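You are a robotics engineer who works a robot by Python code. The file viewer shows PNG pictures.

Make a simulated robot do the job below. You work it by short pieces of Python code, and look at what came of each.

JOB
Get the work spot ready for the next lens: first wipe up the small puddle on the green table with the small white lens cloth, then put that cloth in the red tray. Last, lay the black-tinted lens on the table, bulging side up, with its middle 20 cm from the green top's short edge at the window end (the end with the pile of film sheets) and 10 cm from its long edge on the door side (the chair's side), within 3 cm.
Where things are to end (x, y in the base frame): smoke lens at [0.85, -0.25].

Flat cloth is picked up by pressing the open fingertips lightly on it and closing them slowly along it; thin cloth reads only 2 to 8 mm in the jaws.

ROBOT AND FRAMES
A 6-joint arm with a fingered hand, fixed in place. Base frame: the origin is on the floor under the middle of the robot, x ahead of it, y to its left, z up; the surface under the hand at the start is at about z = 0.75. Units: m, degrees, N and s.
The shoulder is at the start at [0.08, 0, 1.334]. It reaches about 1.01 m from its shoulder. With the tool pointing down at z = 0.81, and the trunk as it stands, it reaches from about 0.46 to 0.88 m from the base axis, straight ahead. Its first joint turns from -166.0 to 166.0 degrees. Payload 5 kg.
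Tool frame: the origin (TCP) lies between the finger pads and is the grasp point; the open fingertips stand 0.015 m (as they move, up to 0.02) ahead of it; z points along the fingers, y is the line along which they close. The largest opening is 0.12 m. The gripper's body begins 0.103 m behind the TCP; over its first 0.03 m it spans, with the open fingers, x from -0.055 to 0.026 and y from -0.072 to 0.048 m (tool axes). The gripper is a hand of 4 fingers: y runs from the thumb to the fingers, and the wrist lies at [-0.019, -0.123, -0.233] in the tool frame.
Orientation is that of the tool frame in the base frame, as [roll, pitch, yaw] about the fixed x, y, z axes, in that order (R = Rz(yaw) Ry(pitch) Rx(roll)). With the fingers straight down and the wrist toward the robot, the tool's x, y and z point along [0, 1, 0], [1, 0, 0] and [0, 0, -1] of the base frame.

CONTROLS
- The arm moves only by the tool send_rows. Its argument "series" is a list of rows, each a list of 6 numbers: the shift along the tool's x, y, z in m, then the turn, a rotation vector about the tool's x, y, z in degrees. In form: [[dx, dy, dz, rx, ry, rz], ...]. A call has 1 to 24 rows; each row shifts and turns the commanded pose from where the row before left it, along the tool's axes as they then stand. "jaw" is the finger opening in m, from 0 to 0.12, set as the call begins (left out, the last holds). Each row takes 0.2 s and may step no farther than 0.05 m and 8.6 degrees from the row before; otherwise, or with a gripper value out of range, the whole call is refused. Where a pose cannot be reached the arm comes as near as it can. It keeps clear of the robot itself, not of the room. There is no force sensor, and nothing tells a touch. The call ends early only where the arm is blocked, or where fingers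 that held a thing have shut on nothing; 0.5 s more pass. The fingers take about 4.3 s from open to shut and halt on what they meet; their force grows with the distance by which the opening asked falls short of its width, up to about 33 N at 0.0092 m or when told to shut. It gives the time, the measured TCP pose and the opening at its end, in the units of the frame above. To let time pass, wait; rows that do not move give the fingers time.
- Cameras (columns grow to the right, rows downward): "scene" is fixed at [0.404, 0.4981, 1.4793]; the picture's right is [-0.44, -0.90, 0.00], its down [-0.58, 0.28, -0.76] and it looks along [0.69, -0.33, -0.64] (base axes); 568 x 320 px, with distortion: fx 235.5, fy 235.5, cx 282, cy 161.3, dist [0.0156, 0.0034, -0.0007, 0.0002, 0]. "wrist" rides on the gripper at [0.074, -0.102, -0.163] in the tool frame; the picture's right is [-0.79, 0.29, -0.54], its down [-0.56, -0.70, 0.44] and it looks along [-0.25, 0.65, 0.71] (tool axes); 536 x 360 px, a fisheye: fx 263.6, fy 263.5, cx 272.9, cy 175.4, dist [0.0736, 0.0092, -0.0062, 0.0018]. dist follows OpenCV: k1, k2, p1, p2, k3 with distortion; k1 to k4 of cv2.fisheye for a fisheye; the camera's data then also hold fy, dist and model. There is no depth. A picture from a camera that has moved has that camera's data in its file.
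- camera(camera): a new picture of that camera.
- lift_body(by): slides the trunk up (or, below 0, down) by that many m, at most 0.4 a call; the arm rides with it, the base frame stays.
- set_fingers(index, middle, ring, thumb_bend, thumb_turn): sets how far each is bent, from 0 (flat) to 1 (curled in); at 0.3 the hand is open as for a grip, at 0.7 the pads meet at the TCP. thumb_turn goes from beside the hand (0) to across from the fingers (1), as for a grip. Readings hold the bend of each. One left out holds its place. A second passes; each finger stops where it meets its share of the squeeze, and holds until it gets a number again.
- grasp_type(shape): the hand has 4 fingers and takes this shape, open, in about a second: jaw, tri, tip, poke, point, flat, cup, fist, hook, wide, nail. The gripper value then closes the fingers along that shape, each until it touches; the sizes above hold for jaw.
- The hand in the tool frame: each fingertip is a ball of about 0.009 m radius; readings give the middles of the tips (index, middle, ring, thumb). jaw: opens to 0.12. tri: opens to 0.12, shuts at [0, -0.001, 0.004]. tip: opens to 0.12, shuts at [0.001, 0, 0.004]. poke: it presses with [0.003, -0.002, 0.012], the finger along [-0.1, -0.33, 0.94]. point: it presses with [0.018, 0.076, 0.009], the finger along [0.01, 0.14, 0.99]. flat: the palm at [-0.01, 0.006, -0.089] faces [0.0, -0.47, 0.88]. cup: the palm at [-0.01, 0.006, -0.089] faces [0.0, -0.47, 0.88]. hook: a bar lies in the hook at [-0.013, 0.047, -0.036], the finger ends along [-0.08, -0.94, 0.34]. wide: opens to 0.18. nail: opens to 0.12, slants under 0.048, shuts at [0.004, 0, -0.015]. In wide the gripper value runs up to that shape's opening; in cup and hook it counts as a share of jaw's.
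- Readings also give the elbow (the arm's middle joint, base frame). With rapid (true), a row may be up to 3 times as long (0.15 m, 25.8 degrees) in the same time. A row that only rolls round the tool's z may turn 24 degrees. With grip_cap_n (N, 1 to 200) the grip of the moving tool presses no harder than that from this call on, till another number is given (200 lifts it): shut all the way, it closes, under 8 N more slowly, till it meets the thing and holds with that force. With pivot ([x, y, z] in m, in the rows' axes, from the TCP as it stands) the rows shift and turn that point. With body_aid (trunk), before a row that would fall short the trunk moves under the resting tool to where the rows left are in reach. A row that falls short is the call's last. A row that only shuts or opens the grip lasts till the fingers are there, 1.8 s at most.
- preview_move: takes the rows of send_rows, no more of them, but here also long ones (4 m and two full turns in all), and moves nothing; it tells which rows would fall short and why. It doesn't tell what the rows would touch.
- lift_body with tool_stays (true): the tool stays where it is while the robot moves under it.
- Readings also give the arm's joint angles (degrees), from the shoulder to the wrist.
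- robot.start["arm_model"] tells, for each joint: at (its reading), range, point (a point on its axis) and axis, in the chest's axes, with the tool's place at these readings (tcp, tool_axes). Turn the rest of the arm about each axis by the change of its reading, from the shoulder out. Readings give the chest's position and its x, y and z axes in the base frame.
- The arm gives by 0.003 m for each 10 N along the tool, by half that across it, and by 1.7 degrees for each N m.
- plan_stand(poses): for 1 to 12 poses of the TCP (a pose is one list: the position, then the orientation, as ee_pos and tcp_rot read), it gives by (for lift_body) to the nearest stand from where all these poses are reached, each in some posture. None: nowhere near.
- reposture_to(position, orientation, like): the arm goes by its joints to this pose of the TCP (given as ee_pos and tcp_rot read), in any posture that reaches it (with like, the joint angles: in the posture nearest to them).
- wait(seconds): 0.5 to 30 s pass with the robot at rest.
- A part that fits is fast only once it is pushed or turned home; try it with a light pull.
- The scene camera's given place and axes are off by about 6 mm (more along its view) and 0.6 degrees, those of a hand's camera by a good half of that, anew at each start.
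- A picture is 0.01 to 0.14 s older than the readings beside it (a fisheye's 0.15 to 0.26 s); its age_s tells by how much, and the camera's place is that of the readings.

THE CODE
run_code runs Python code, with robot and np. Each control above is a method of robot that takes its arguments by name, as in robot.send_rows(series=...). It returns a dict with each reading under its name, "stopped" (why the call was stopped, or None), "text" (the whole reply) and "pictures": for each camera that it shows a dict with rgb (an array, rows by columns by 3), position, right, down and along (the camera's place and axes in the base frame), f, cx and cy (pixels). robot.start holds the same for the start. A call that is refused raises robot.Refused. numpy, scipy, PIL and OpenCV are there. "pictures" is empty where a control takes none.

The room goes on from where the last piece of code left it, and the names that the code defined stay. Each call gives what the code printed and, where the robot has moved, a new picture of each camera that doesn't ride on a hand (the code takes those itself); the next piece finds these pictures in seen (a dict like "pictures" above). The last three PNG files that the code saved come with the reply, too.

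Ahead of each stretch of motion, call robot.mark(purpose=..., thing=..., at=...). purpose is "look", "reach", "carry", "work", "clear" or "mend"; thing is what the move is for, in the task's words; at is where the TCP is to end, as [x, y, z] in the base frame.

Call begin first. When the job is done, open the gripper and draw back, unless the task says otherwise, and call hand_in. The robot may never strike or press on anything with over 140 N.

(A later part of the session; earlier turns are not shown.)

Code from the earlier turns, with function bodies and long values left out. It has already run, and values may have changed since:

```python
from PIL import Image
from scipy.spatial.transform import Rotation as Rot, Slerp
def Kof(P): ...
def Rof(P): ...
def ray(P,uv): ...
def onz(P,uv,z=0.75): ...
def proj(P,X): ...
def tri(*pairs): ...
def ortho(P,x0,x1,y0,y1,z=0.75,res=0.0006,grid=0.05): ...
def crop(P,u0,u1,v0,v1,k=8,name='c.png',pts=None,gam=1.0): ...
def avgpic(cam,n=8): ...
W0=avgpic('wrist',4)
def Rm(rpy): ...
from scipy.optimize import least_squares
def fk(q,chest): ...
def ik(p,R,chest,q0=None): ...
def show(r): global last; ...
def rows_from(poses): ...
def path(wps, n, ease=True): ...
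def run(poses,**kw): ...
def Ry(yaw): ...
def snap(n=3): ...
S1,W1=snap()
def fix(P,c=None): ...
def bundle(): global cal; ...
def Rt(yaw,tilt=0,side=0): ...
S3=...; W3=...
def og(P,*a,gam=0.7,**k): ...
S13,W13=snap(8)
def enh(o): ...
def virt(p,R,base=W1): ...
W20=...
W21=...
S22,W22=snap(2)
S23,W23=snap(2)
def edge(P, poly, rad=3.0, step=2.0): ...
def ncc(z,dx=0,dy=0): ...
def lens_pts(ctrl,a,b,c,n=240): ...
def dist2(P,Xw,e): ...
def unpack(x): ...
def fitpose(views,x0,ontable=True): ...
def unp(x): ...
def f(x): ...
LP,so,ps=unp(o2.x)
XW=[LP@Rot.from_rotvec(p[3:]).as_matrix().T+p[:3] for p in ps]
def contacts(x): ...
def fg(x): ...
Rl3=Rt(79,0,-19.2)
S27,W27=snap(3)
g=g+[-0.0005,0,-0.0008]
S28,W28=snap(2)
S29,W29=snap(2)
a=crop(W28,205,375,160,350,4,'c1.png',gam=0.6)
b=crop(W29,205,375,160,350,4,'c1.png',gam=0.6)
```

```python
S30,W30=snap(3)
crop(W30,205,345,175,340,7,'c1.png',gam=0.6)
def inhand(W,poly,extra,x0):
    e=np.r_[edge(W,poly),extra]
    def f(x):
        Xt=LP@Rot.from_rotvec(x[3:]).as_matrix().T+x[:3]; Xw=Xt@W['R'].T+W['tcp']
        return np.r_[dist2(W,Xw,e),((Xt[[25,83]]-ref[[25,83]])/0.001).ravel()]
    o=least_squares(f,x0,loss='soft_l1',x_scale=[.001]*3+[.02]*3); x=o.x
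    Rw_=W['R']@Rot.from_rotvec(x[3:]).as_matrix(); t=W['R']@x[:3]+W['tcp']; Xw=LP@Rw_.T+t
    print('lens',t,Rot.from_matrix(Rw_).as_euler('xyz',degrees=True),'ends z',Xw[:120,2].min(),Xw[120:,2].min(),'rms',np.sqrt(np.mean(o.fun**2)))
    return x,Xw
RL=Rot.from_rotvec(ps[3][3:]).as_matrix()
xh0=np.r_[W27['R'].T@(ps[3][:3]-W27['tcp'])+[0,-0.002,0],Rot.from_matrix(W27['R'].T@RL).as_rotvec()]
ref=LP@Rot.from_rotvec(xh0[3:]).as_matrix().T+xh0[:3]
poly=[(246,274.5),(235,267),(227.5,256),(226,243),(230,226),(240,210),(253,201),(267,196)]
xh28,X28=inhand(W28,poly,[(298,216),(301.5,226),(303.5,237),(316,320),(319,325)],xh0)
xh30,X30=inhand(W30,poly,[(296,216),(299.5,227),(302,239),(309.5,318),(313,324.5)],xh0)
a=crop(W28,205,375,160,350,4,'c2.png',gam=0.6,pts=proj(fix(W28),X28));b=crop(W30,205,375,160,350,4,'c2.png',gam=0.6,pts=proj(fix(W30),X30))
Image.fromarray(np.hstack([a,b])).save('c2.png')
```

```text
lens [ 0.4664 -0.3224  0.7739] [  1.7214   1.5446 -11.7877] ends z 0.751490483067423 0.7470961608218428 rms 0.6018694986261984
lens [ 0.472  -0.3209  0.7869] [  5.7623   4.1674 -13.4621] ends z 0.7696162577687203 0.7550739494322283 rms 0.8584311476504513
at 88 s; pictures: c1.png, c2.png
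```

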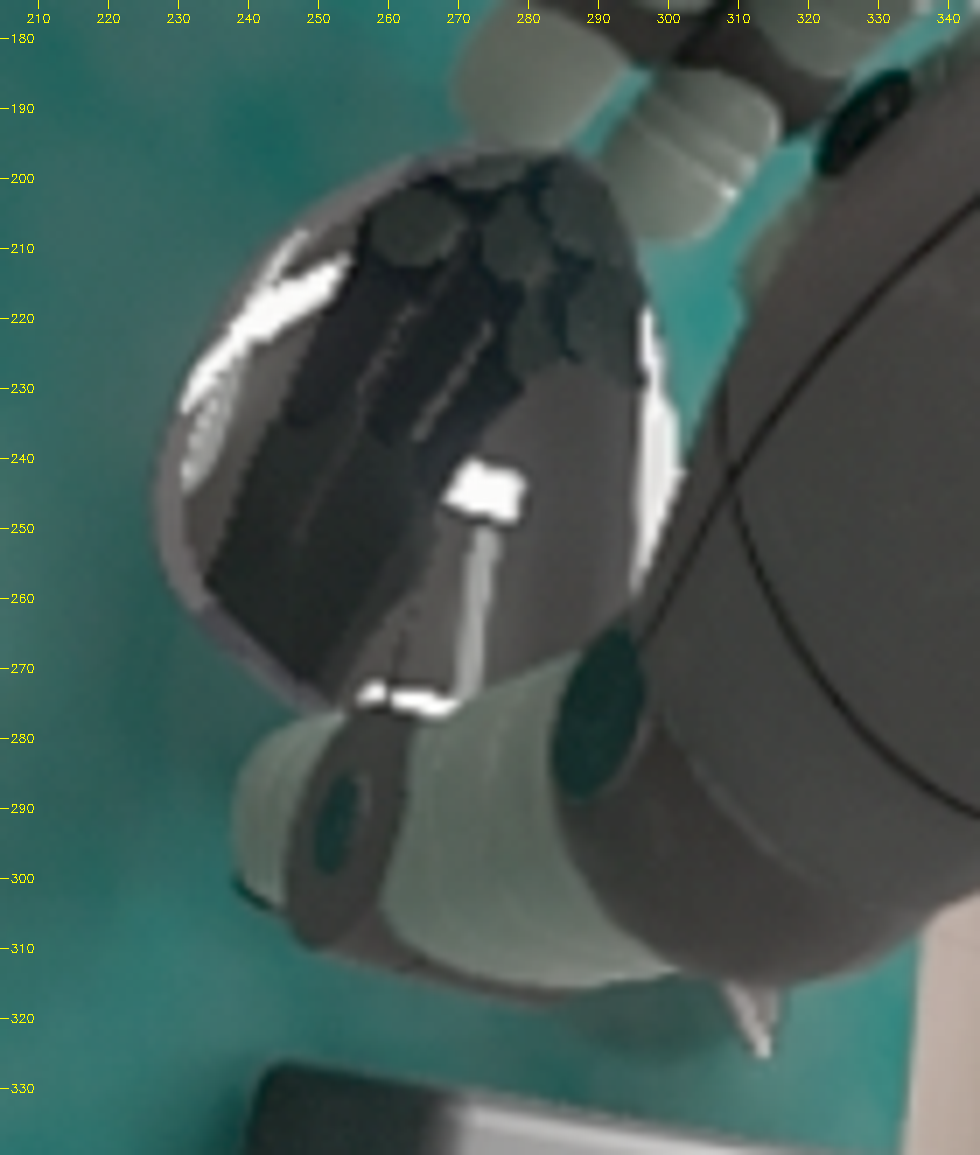

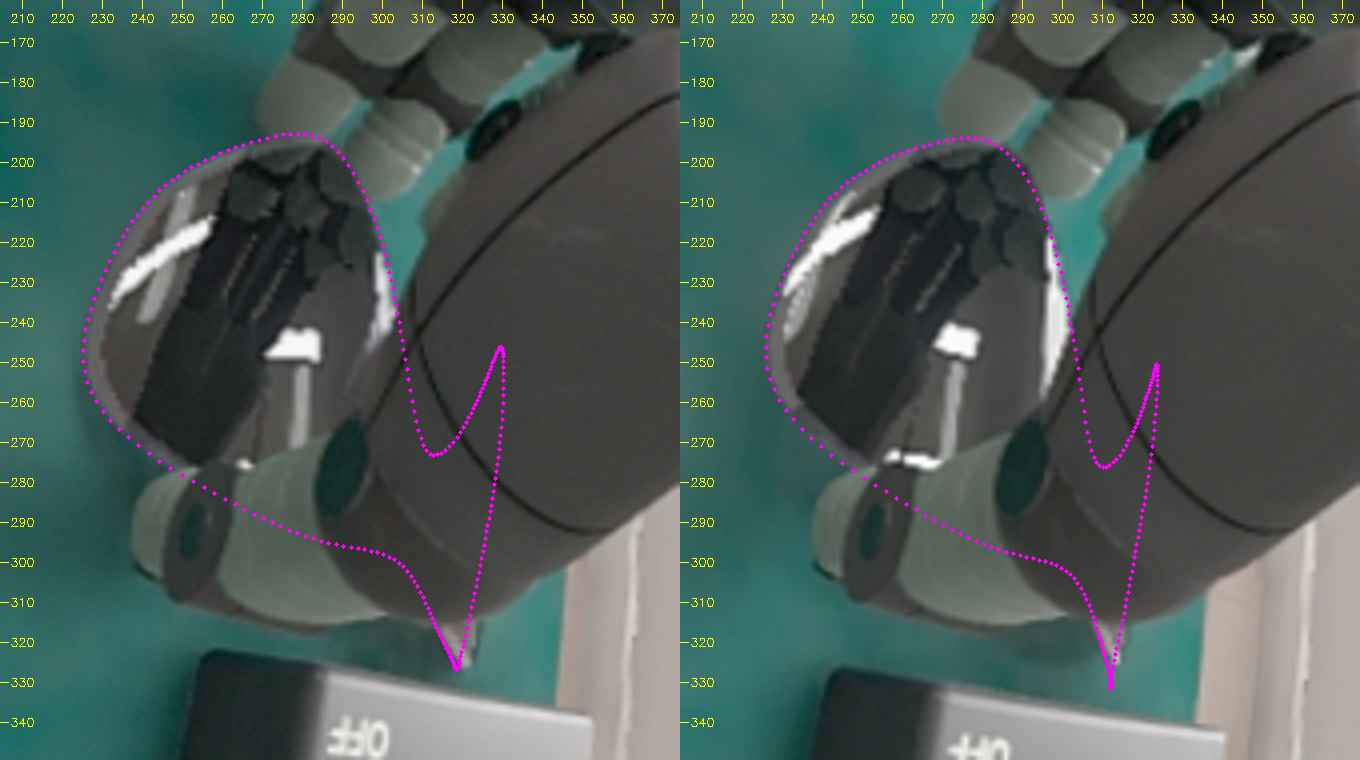

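```python
robot.mark(purpose="carry",thing="black-tinted lens",at=[0.497,-0.27,0.802])
run(path([([0.497,-0.27,0.802],Rl3)],5))
S31,W31=snap(2); print(W31['tips'])
a=crop(W30,205,375,160,350,4,'c1.png',gam=0.6);b=crop(W31,205,375,160,350,4,'c1.png',gam=0.6)
Image.fromarray(np.hstack([a,b])).save('c1.png')
crop(S31,450,540,205,280,14,'c2.png',gam=0.6);
print('blue top',tri((fix(W20),(292,77)),(fix(W1),(246,258)),(fix(W0),(201,274))))
```

```text
STOPPED time_s: 89.3
ee_pos: [0.4956, -0.2714, 0.795]
tcp_rot: [-180.0, 19.2, 79.3]
gripper_width: 0.0584
shape: jaw
bend: [0.51, 0.5, 0.5, 0.5, 1.0]
fingertips: [[0.007, 0.0377, 0.0048], [-0.0138, 0.0394, 0.005], [-0.0359, 0.0401, 0.0005], [0.0001, -0.0378, 0.0037]]
joint angles: [32.1, 7.9, 0.0, 127.5, -1.4, -94.5, -28.5]
elbow: [0.1599, -0.0494, 0.8061]
joints allow a turn about the tool's z of: [100.0, -40.0]
trunk travel left (down, up): [-0.483, 0.357]
chest position: [-0.0002, -0.0005, 1.2029]
chest axes: [[1.0, 0.0, -0.0001], [0.0, 1.0, 0.0001], [0.0001, -0.0001, 1.0]]
stopped in row 4: the held thing left the tool; the commanded pose is now the measured one
{'stopped': 'stopped in row 4: the held thing left the tool; the commanded pose is now the measured one', 'time_s': 89.3, 'ee_pos': [0.4956, -0.2714, 0.795], 'tcp_rot': [-180.0, 19.2, 79.3], 'gripper_width': 0.0584, 'bend': [0.51, 0.5, 0.5, 0.5, 1.0], 'joint angles': [32.1, 7.9, 0.0, 127.5, -1.4, -94.5, -28.5], 'elbow': [0.1599, -0.0494, 0.8061], 'chest position': [-0.0002, -0.0005, 1.2029]}
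tips [[0.007, 0.0377, 0.0048], [-0.0138, 0.0394, 0.005], [-0.0359, 0.0401, 0.0005], [0.0001, -0.0378, 0.0037]]
cmd [ 0.4956 -0.2714  0.795 ] [180.   19.2  79.3]
[[ 0.5336 -0.2735  0.7882]
 [ 0.5316 -0.2931  0.7948]
 [ 0.5287 -0.3123  0.8063]
 [ 0.4582 -0.2655  0.7915]]
blue top (array([ 0.6879, -0.2299,  0.8171]), [0.0022195612315246893, 0.0020315228483755426, 0.004200977181204072])
at 89 s; pictures: scene, c1.png, c2.png
```

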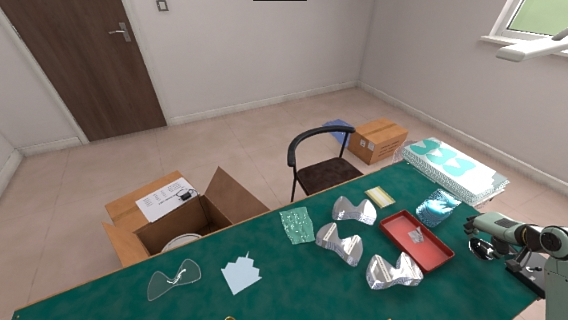

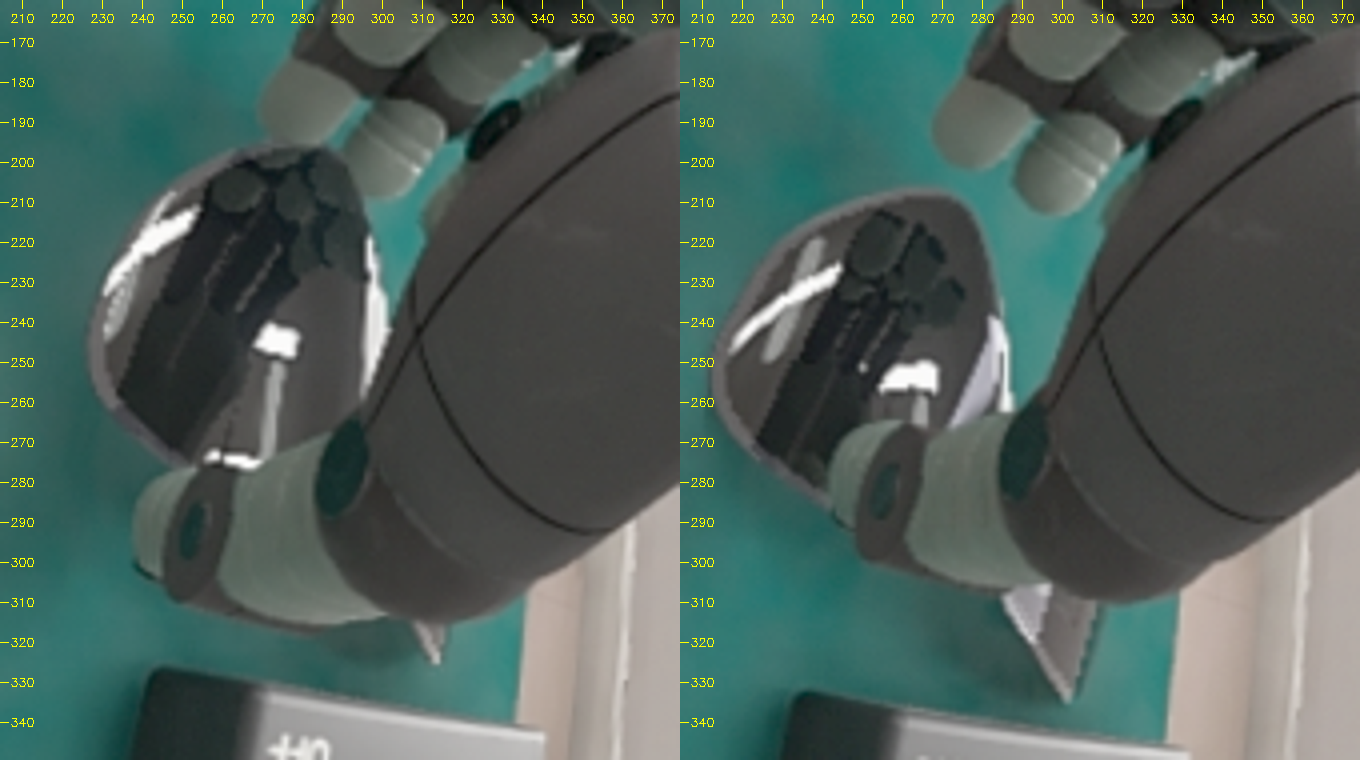

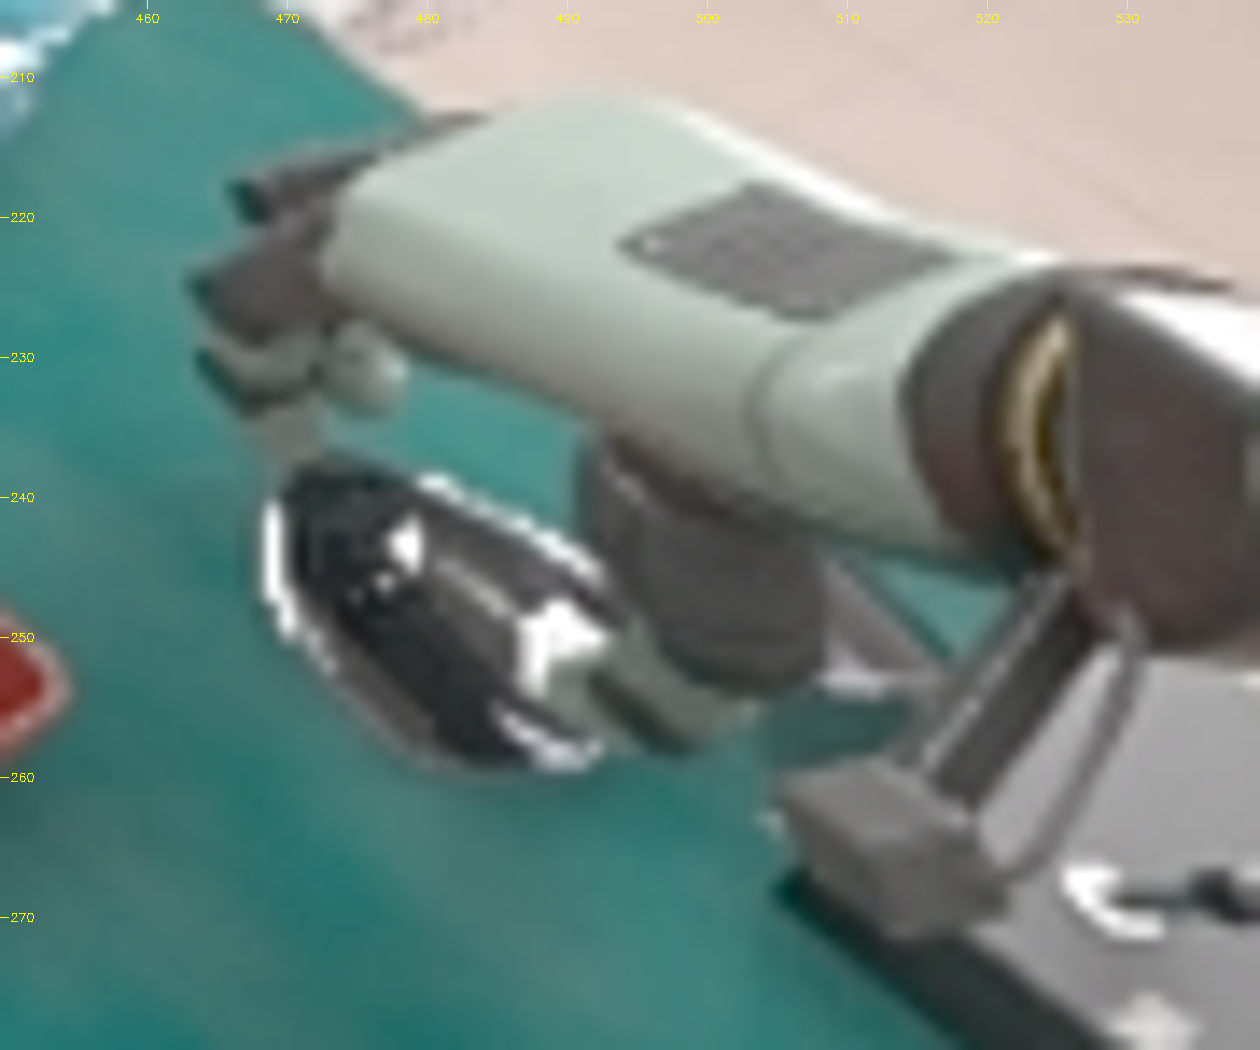

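```python
S32,W32=snap(3)
e32=np.r_[edge(W32,[(240,286),(228,278.5),(217,268),(212.3,255),(215,240),(224,225),(238,214),(254,207.5),(267,206),(276,210),(281.5,222),(285.5,238),(287.5,252),(288,259)]),edge(W32,[(285.5,310),(292,321),(299,332)],2)]
eS32=np.r_[edge(S32,[(468.5,243),(469.5,250),(475,256),(482,260),(490,259.7)],2,1),edge(S32,[(475,237.3),(481,238.2),(488,241.5),(492,244.5)],2,1)]
x32,X32=fitpose([(W32,e32),(S32,eS32)],np.r_[0.478,-0.322,0.7757,0,0,-0.28],'flat')
print(X32[::8])
crop(W32,195,365,180,360,7,'c1.png',gam=0.6,pts=proj(fix(W32),X32))
crop(S32,450,540,205,280,14,'c2.png',gam=0.6,pts=proj(fix(S32),X32+[so[0],so[1],0]));
print('box top corner',tri((fix(W22),(285,304.5)),(fix(W23),(268,312.5)),(fix(W28),(283,325.5)),(fix(W30),(270,330))))
print('box foot corner',tri((fix(W22),(259,305.5)),(fix(W23),(244.5,313)),(fix(W28),(255,322)),(fix(W30),(243,326))))
print('box top far',tri((fix(W22),(374,349)),(fix(W28),(352.5,339)),(fix(W30),(340,342.5)),(fix(W20),(349,349))))
```

```text
pose [ 0.4737 -0.3262  0.7755] [  0.187   -1.0591 -16.0416] rms 0.4803747618364972
[[ 0.4472 -0.3186  0.7738]
 [ 0.4485 -0.3037  0.7726]
 [ 0.4497 -0.289   0.7694]
 [ 0.4537 -0.2744  0.7643]
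 [ 0.4604 -0.2599  0.757 ]
 [ 0.4719 -0.2522  0.7516]
 [ 0.4873 -0.2539  0.7508]
 [ 0.5016 -0.259   0.7518]
 [ 0.5133 -0.267   0.7543]
 [ 0.5234 -0.2784  0.7582]
 [ 0.5313 -0.2925  0.7626]
 [ 0.5259 -0.3039  0.7675]
 [ 0.5107 -0.3102  0.7716]
 [ 0.4967 -0.3137  0.7738]
 [ 0.4815 -0.3177  0.7751]
 [ 0.47   -0.3259  0.7754]
 [ 0.4772 -0.3392  0.7749]
 [ 0.4878 -0.3503  0.7734]
 [ 0.4978 -0.3608  0.7711]
 [ 0.5068 -0.3745  0.7667]
 [ 0.5033 -0.3864  0.7617]
 [ 0.4885 -0.3936  0.7572]
 [ 0.4741 -0.3975  0.7534]
 [ 0.4599 -0.3975  0.7511]
 [ 0.445  -0.3939  0.7503]
 [ 0.4317 -0.3866  0.7515]
 [ 0.4273 -0.3733  0.7575]
 [ 0.4298 -0.3574  0.7648]
 [ 0.4344 -0.3432  0.7697]
 [ 0.4414 -0.3302  0.7727]]
box top corner (array([ 0.4201, -0.2938,  0.7766]), [0.0002782843163690616, 0.000696825783815188, 0.0029905488769497797, 0.0021113654701360395])
box foot corner (array([ 0.4193, -0.2921,  0.7512]), [0.00013939200504293082, 0.0002067008580840083, 0.0023795562550679235, 0.0022137089264594526])
box top far (array([ 0.4173, -0.4109,  0.7743]), [0.00040423301044368394, 0.002365165950688733, 0.0016568215292489114, 0.00034950494320459607])
at 89 s; pictures: c1.png, c2.png
```

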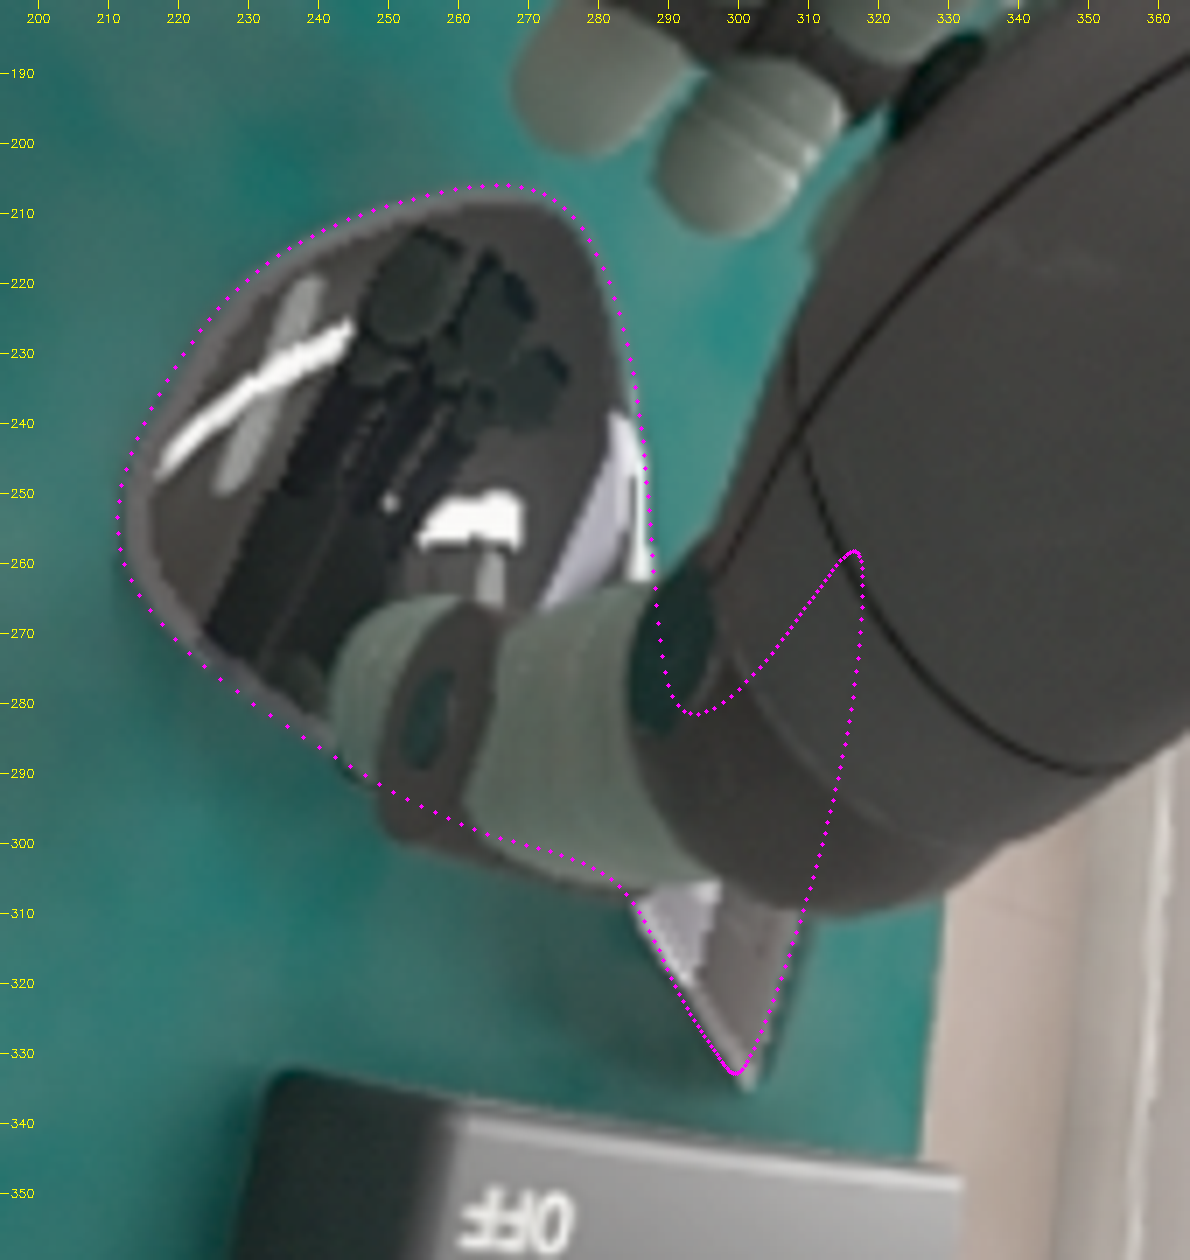

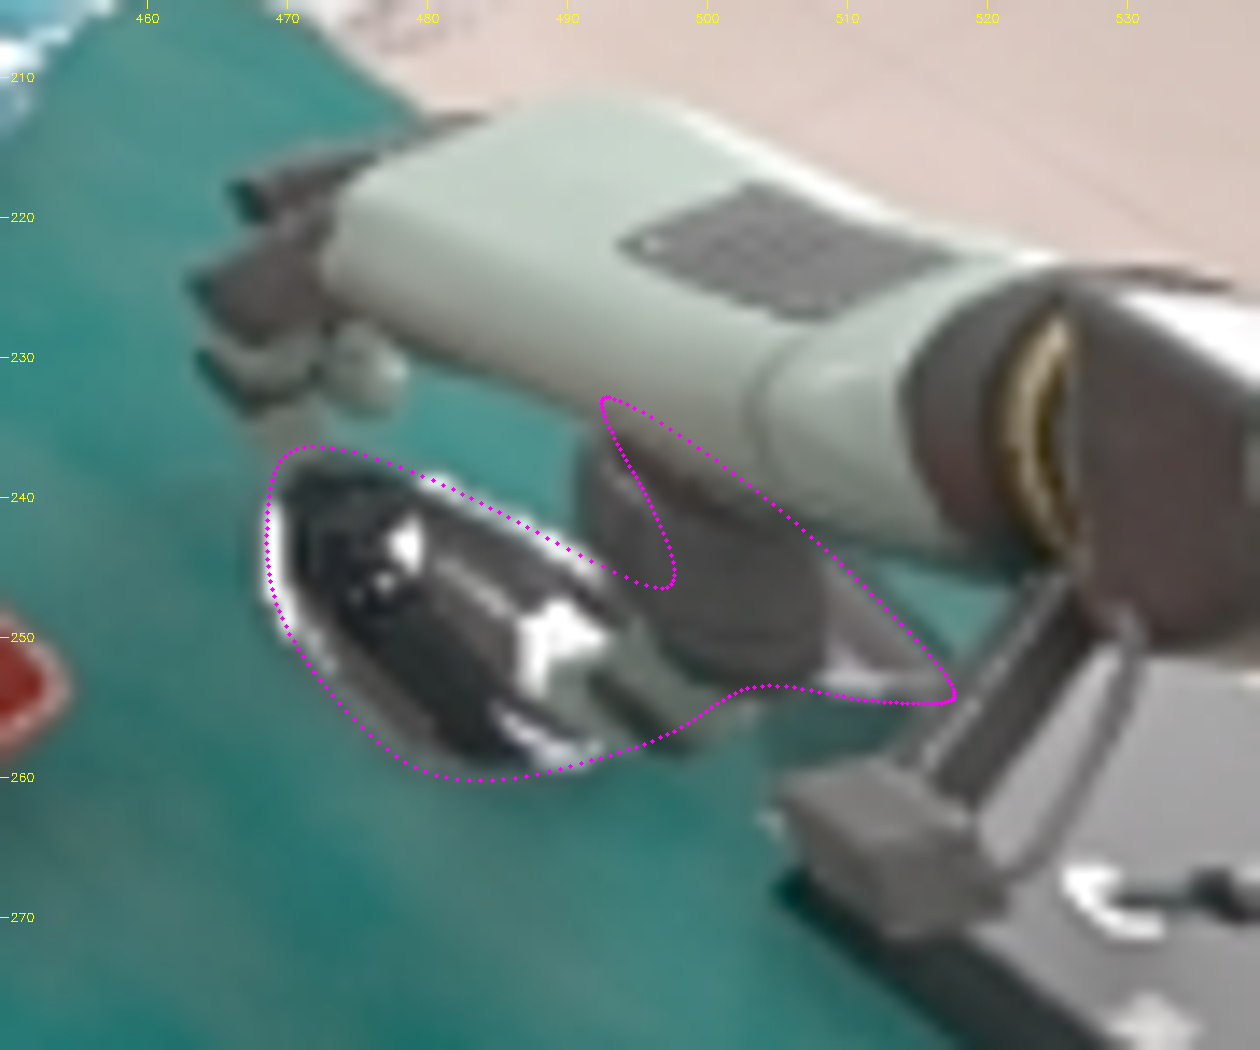

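```python
robot.mark(purpose="mend",thing="black-tinted lens",at=[0.459,-0.322,0.778])
r=robot.grasp_type(shape="tip"); show(r)
S33,W33=snap(2); print(W33['tips'])
crop(W33,170,420,120,360,5,'c1.png',gam=0.6,pts=proj(fix(W33),W33['tips']))
crop(S33,450,560,205,290,12,'c2.png',gam=0.6)
def toolplane(W,uv,xt):
    Q=fix(W); d=W['R'].T@ray(Q,uv)[0]; c=W['R'].T@(Q['position']-W['tcp']); return c+d*(xt-c[0])/d[0]
for nm,W_,a,b in (('0.03',W3,(260,265),(291,262)),('0.10',W21,(249,302),(288,275))):
    print(nm,'distal joint',toolplane(W_,a,0.010),'middle joint',toolplane(W_,b,0.013))
for uv in ((358,196.5),(363,191),(366.5,189)): print('scene',uv,toolplane(S3,uv,0.0))
Q=fix(S13); Q['position']=Q['position']-np.r_[so,0]
print('nut',onz(Q,[(529,268.7)],0.778), onz(fix(W20),[(275,357)],0.778))
nut=onz(Q,[(529,268.7)],0.778)[0]
for uv in ((535,268.3),(540,268.6)):
    d=ray(Q,uv)[0]; print('lever',Q['position']+d*(nut[1]-Q['position'][1])/d[1])
```

```text
{'stopped': None, 'time_s': 90.2, 'ee_pos': [0.4955, -0.2715, 0.795], 'tcp_rot': [-180.0, 19.2, 79.3], 'gripper_width': 0.1153, 'bend': [0.3, 0.9, 0.93, 0.33, 0.97], 'joint angles': [32.1, 7.9, 0.0, 127.5, -1.4, -94.5, -28.5], 'elbow': [0.1599, -0.0494, 0.8061], 'chest position': [-0.0003, -0.0005, 1.2029]}
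tips [[0.0007, 0.0677, 0.0031], [-0.0119, -0.0052, -0.0501], [-0.0325, -0.0094, -0.0602], [0.0016, -0.0662, 0.0045]]
cmd [ 0.4956 -0.2714  0.795 ] [180.   19.2  79.3]
[[ 0.562  -0.2844  0.7918]
 [ 0.4914 -0.2654  0.8462]
 [ 0.4842 -0.2805  0.8625]
 [ 0.4305 -0.2592  0.7902]]
0.03 distal joint [ 0.01   -0.0367 -0.0173] middle joint [ 0.013  -0.0446 -0.0567]
0.10 distal joint [ 0.01   -0.0609 -0.0213] middle joint [ 0.013  -0.0518 -0.0586]
scene (358, 196.5) [ 0.     -0.0323 -0.0039]
scene (363, 191) [ 0.     -0.0431 -0.0454]
scene (366.5, 189) [ 0.     -0.0525 -0.0643]
nut [[ 0.3871 -0.3288  0.778 ]] [[ 0.3892 -0.3247  0.778 ]]
lever [ 0.3808 -0.3288  0.7927]
lever [ 0.3747 -0.3288  0.8026]
at 90 s; pictures: scene, c1.png, c2.png
```

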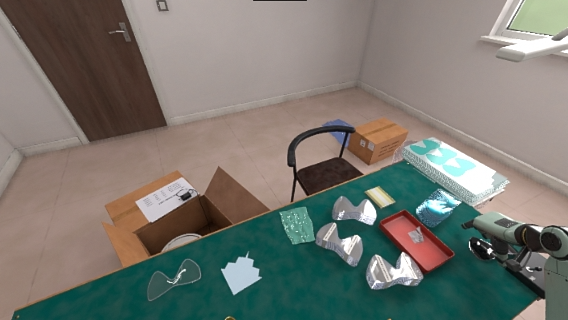

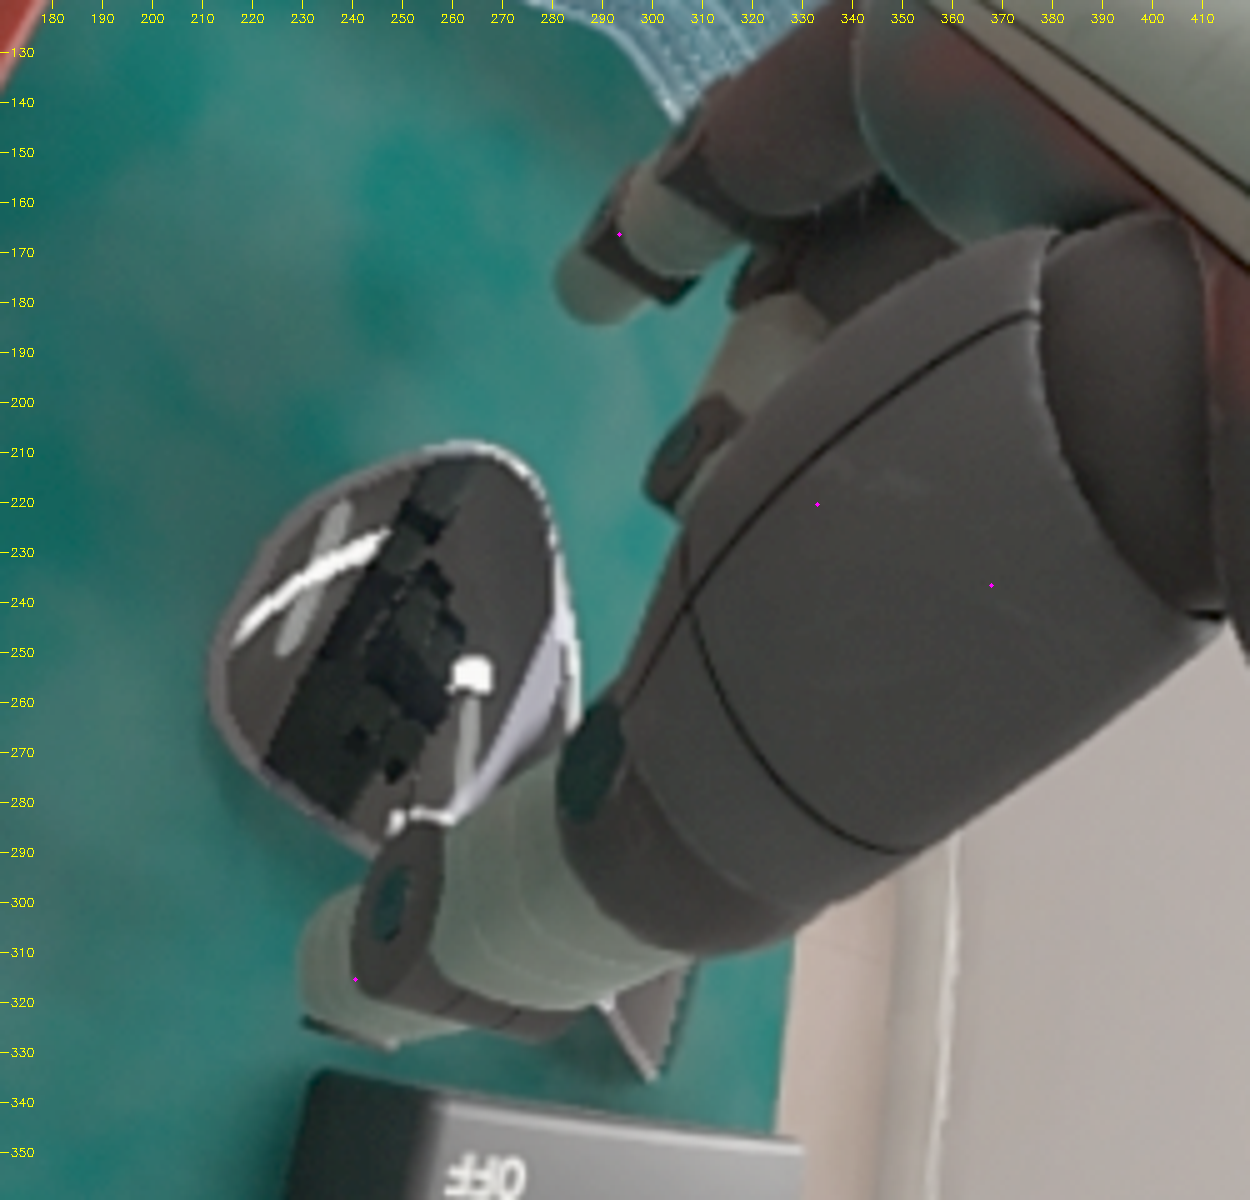

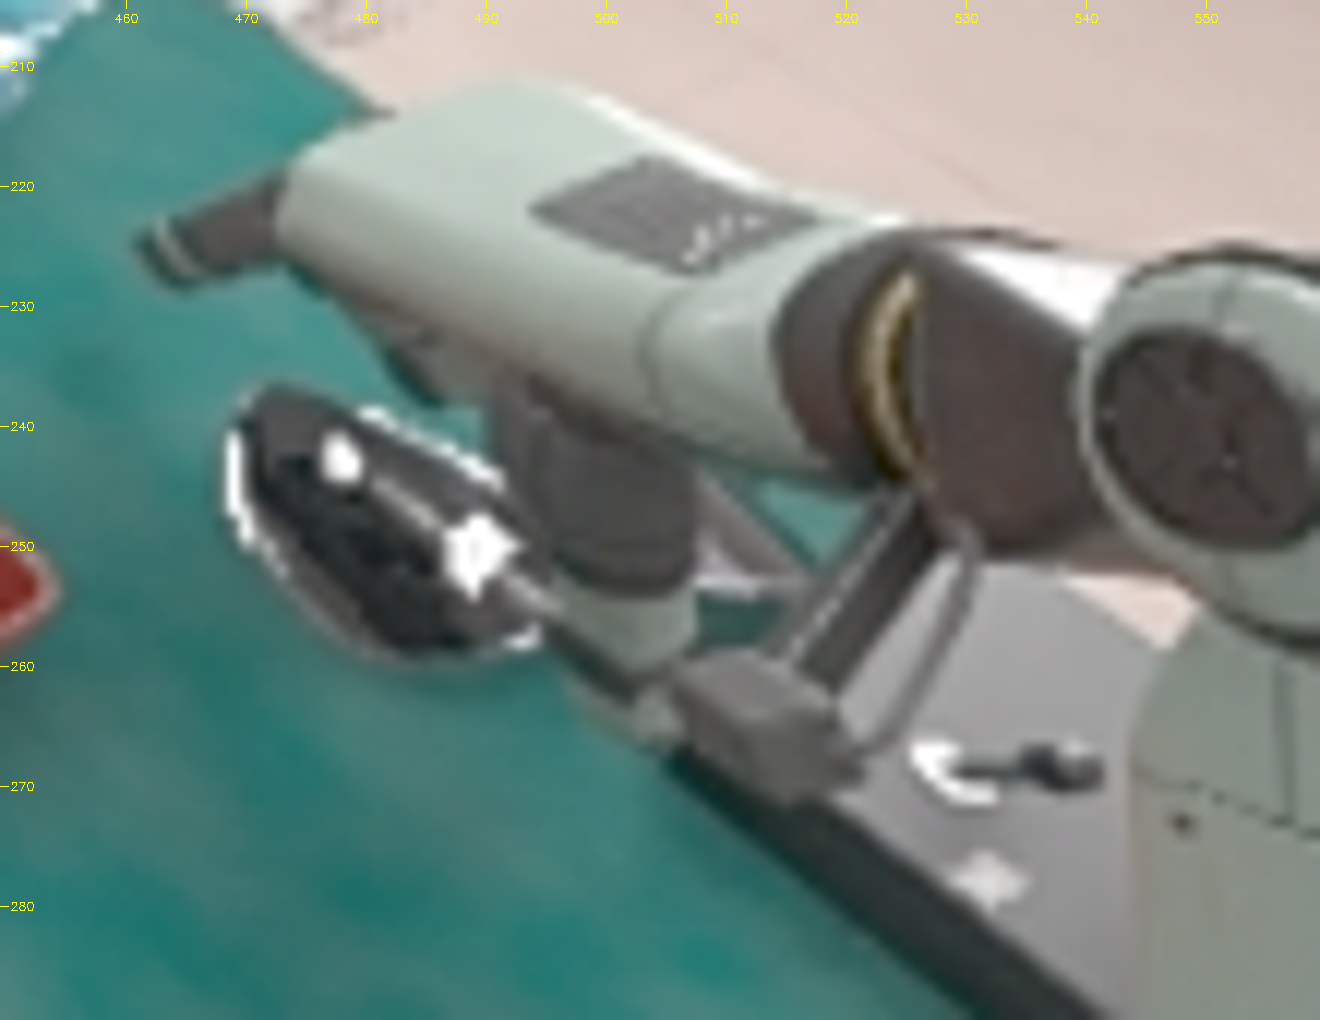

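```python
Rb=Rt(74,0,0)
robot.mark(purpose="mend",thing="black-tinted lens",at=[0.462,-0.3232,0.797])
pp=path([([0.482,-0.295,0.805],Rt(76.5,0,-9)),([0.462,-0.3232,0.797],Rb)],14)
pv=robot.preview_move(series=rows_from(pp))['text']; print(pv)
if 'every row' in pv:
    run(pp,jaw=0.034,grip_cap_n=10)
    S34,W34=snap(3); print(W34['tips'])
    foot=W34['tips'][[0,3]].copy(); foot[:,2]=0.774
    crop(W34,170,360,160,340,7,'c1.png',gam=0.6,pts=np.r_[proj(fix(W34),W34['tips'][[0,3]]),proj(fix(W34),foot),proj(fix(W34),X32)])
    crop(S34,450,560,205,290,12,'c2.png',gam=0.6)
    Image.fromarray(og(W34,0.39,0.56,-0.42,-0.22,z=0.774,res=0.00016,grid=0.02,gam=0.6)).save('o.png')
```

```text
every row is in reach
fingertips at the last pose, as now bent (base frame): [[0.528, -0.341, 0.794], [0.454, -0.334, 0.847], [0.444, -0.353, 0.858], [0.399, -0.304, 0.793]]
{'stopped': None, 'time_s': 93.4, 'ee_pos': [0.4631, -0.325, 0.7972], 'tcp_rot': [-179.9, -0.1, 74.2], 'gripper_width': 0.0362, 'bend': [0.58, 0.93, 0.95, 0.58, 1.0], 'joint angles': [50.1, 13.9, 0.0, 120.9, 20.4, -102.1, -24.0], 'elbow': [0.1689, -0.1021, 0.8187], 'chest position': [-0.0003, -0.0007, 1.2029]}
tips [[0.0008, 0.0267, 0.0048], [-0.0111, -0.0046, -0.0555], [-0.0331, -0.008, -0.0652], [0.0001, -0.0267, 0.0027]]
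cmd [ 0.462  -0.3232  0.797 ] [-180.    0.   74.]
[[ 0.489  -0.3315  0.7924]
 [ 0.4557 -0.3345  0.8527]
 [ 0.4465 -0.3548  0.8624]
 [ 0.4374 -0.3176  0.7945]]
at 93 s; pictures: scene, c1.png, c2.png, o.png
```

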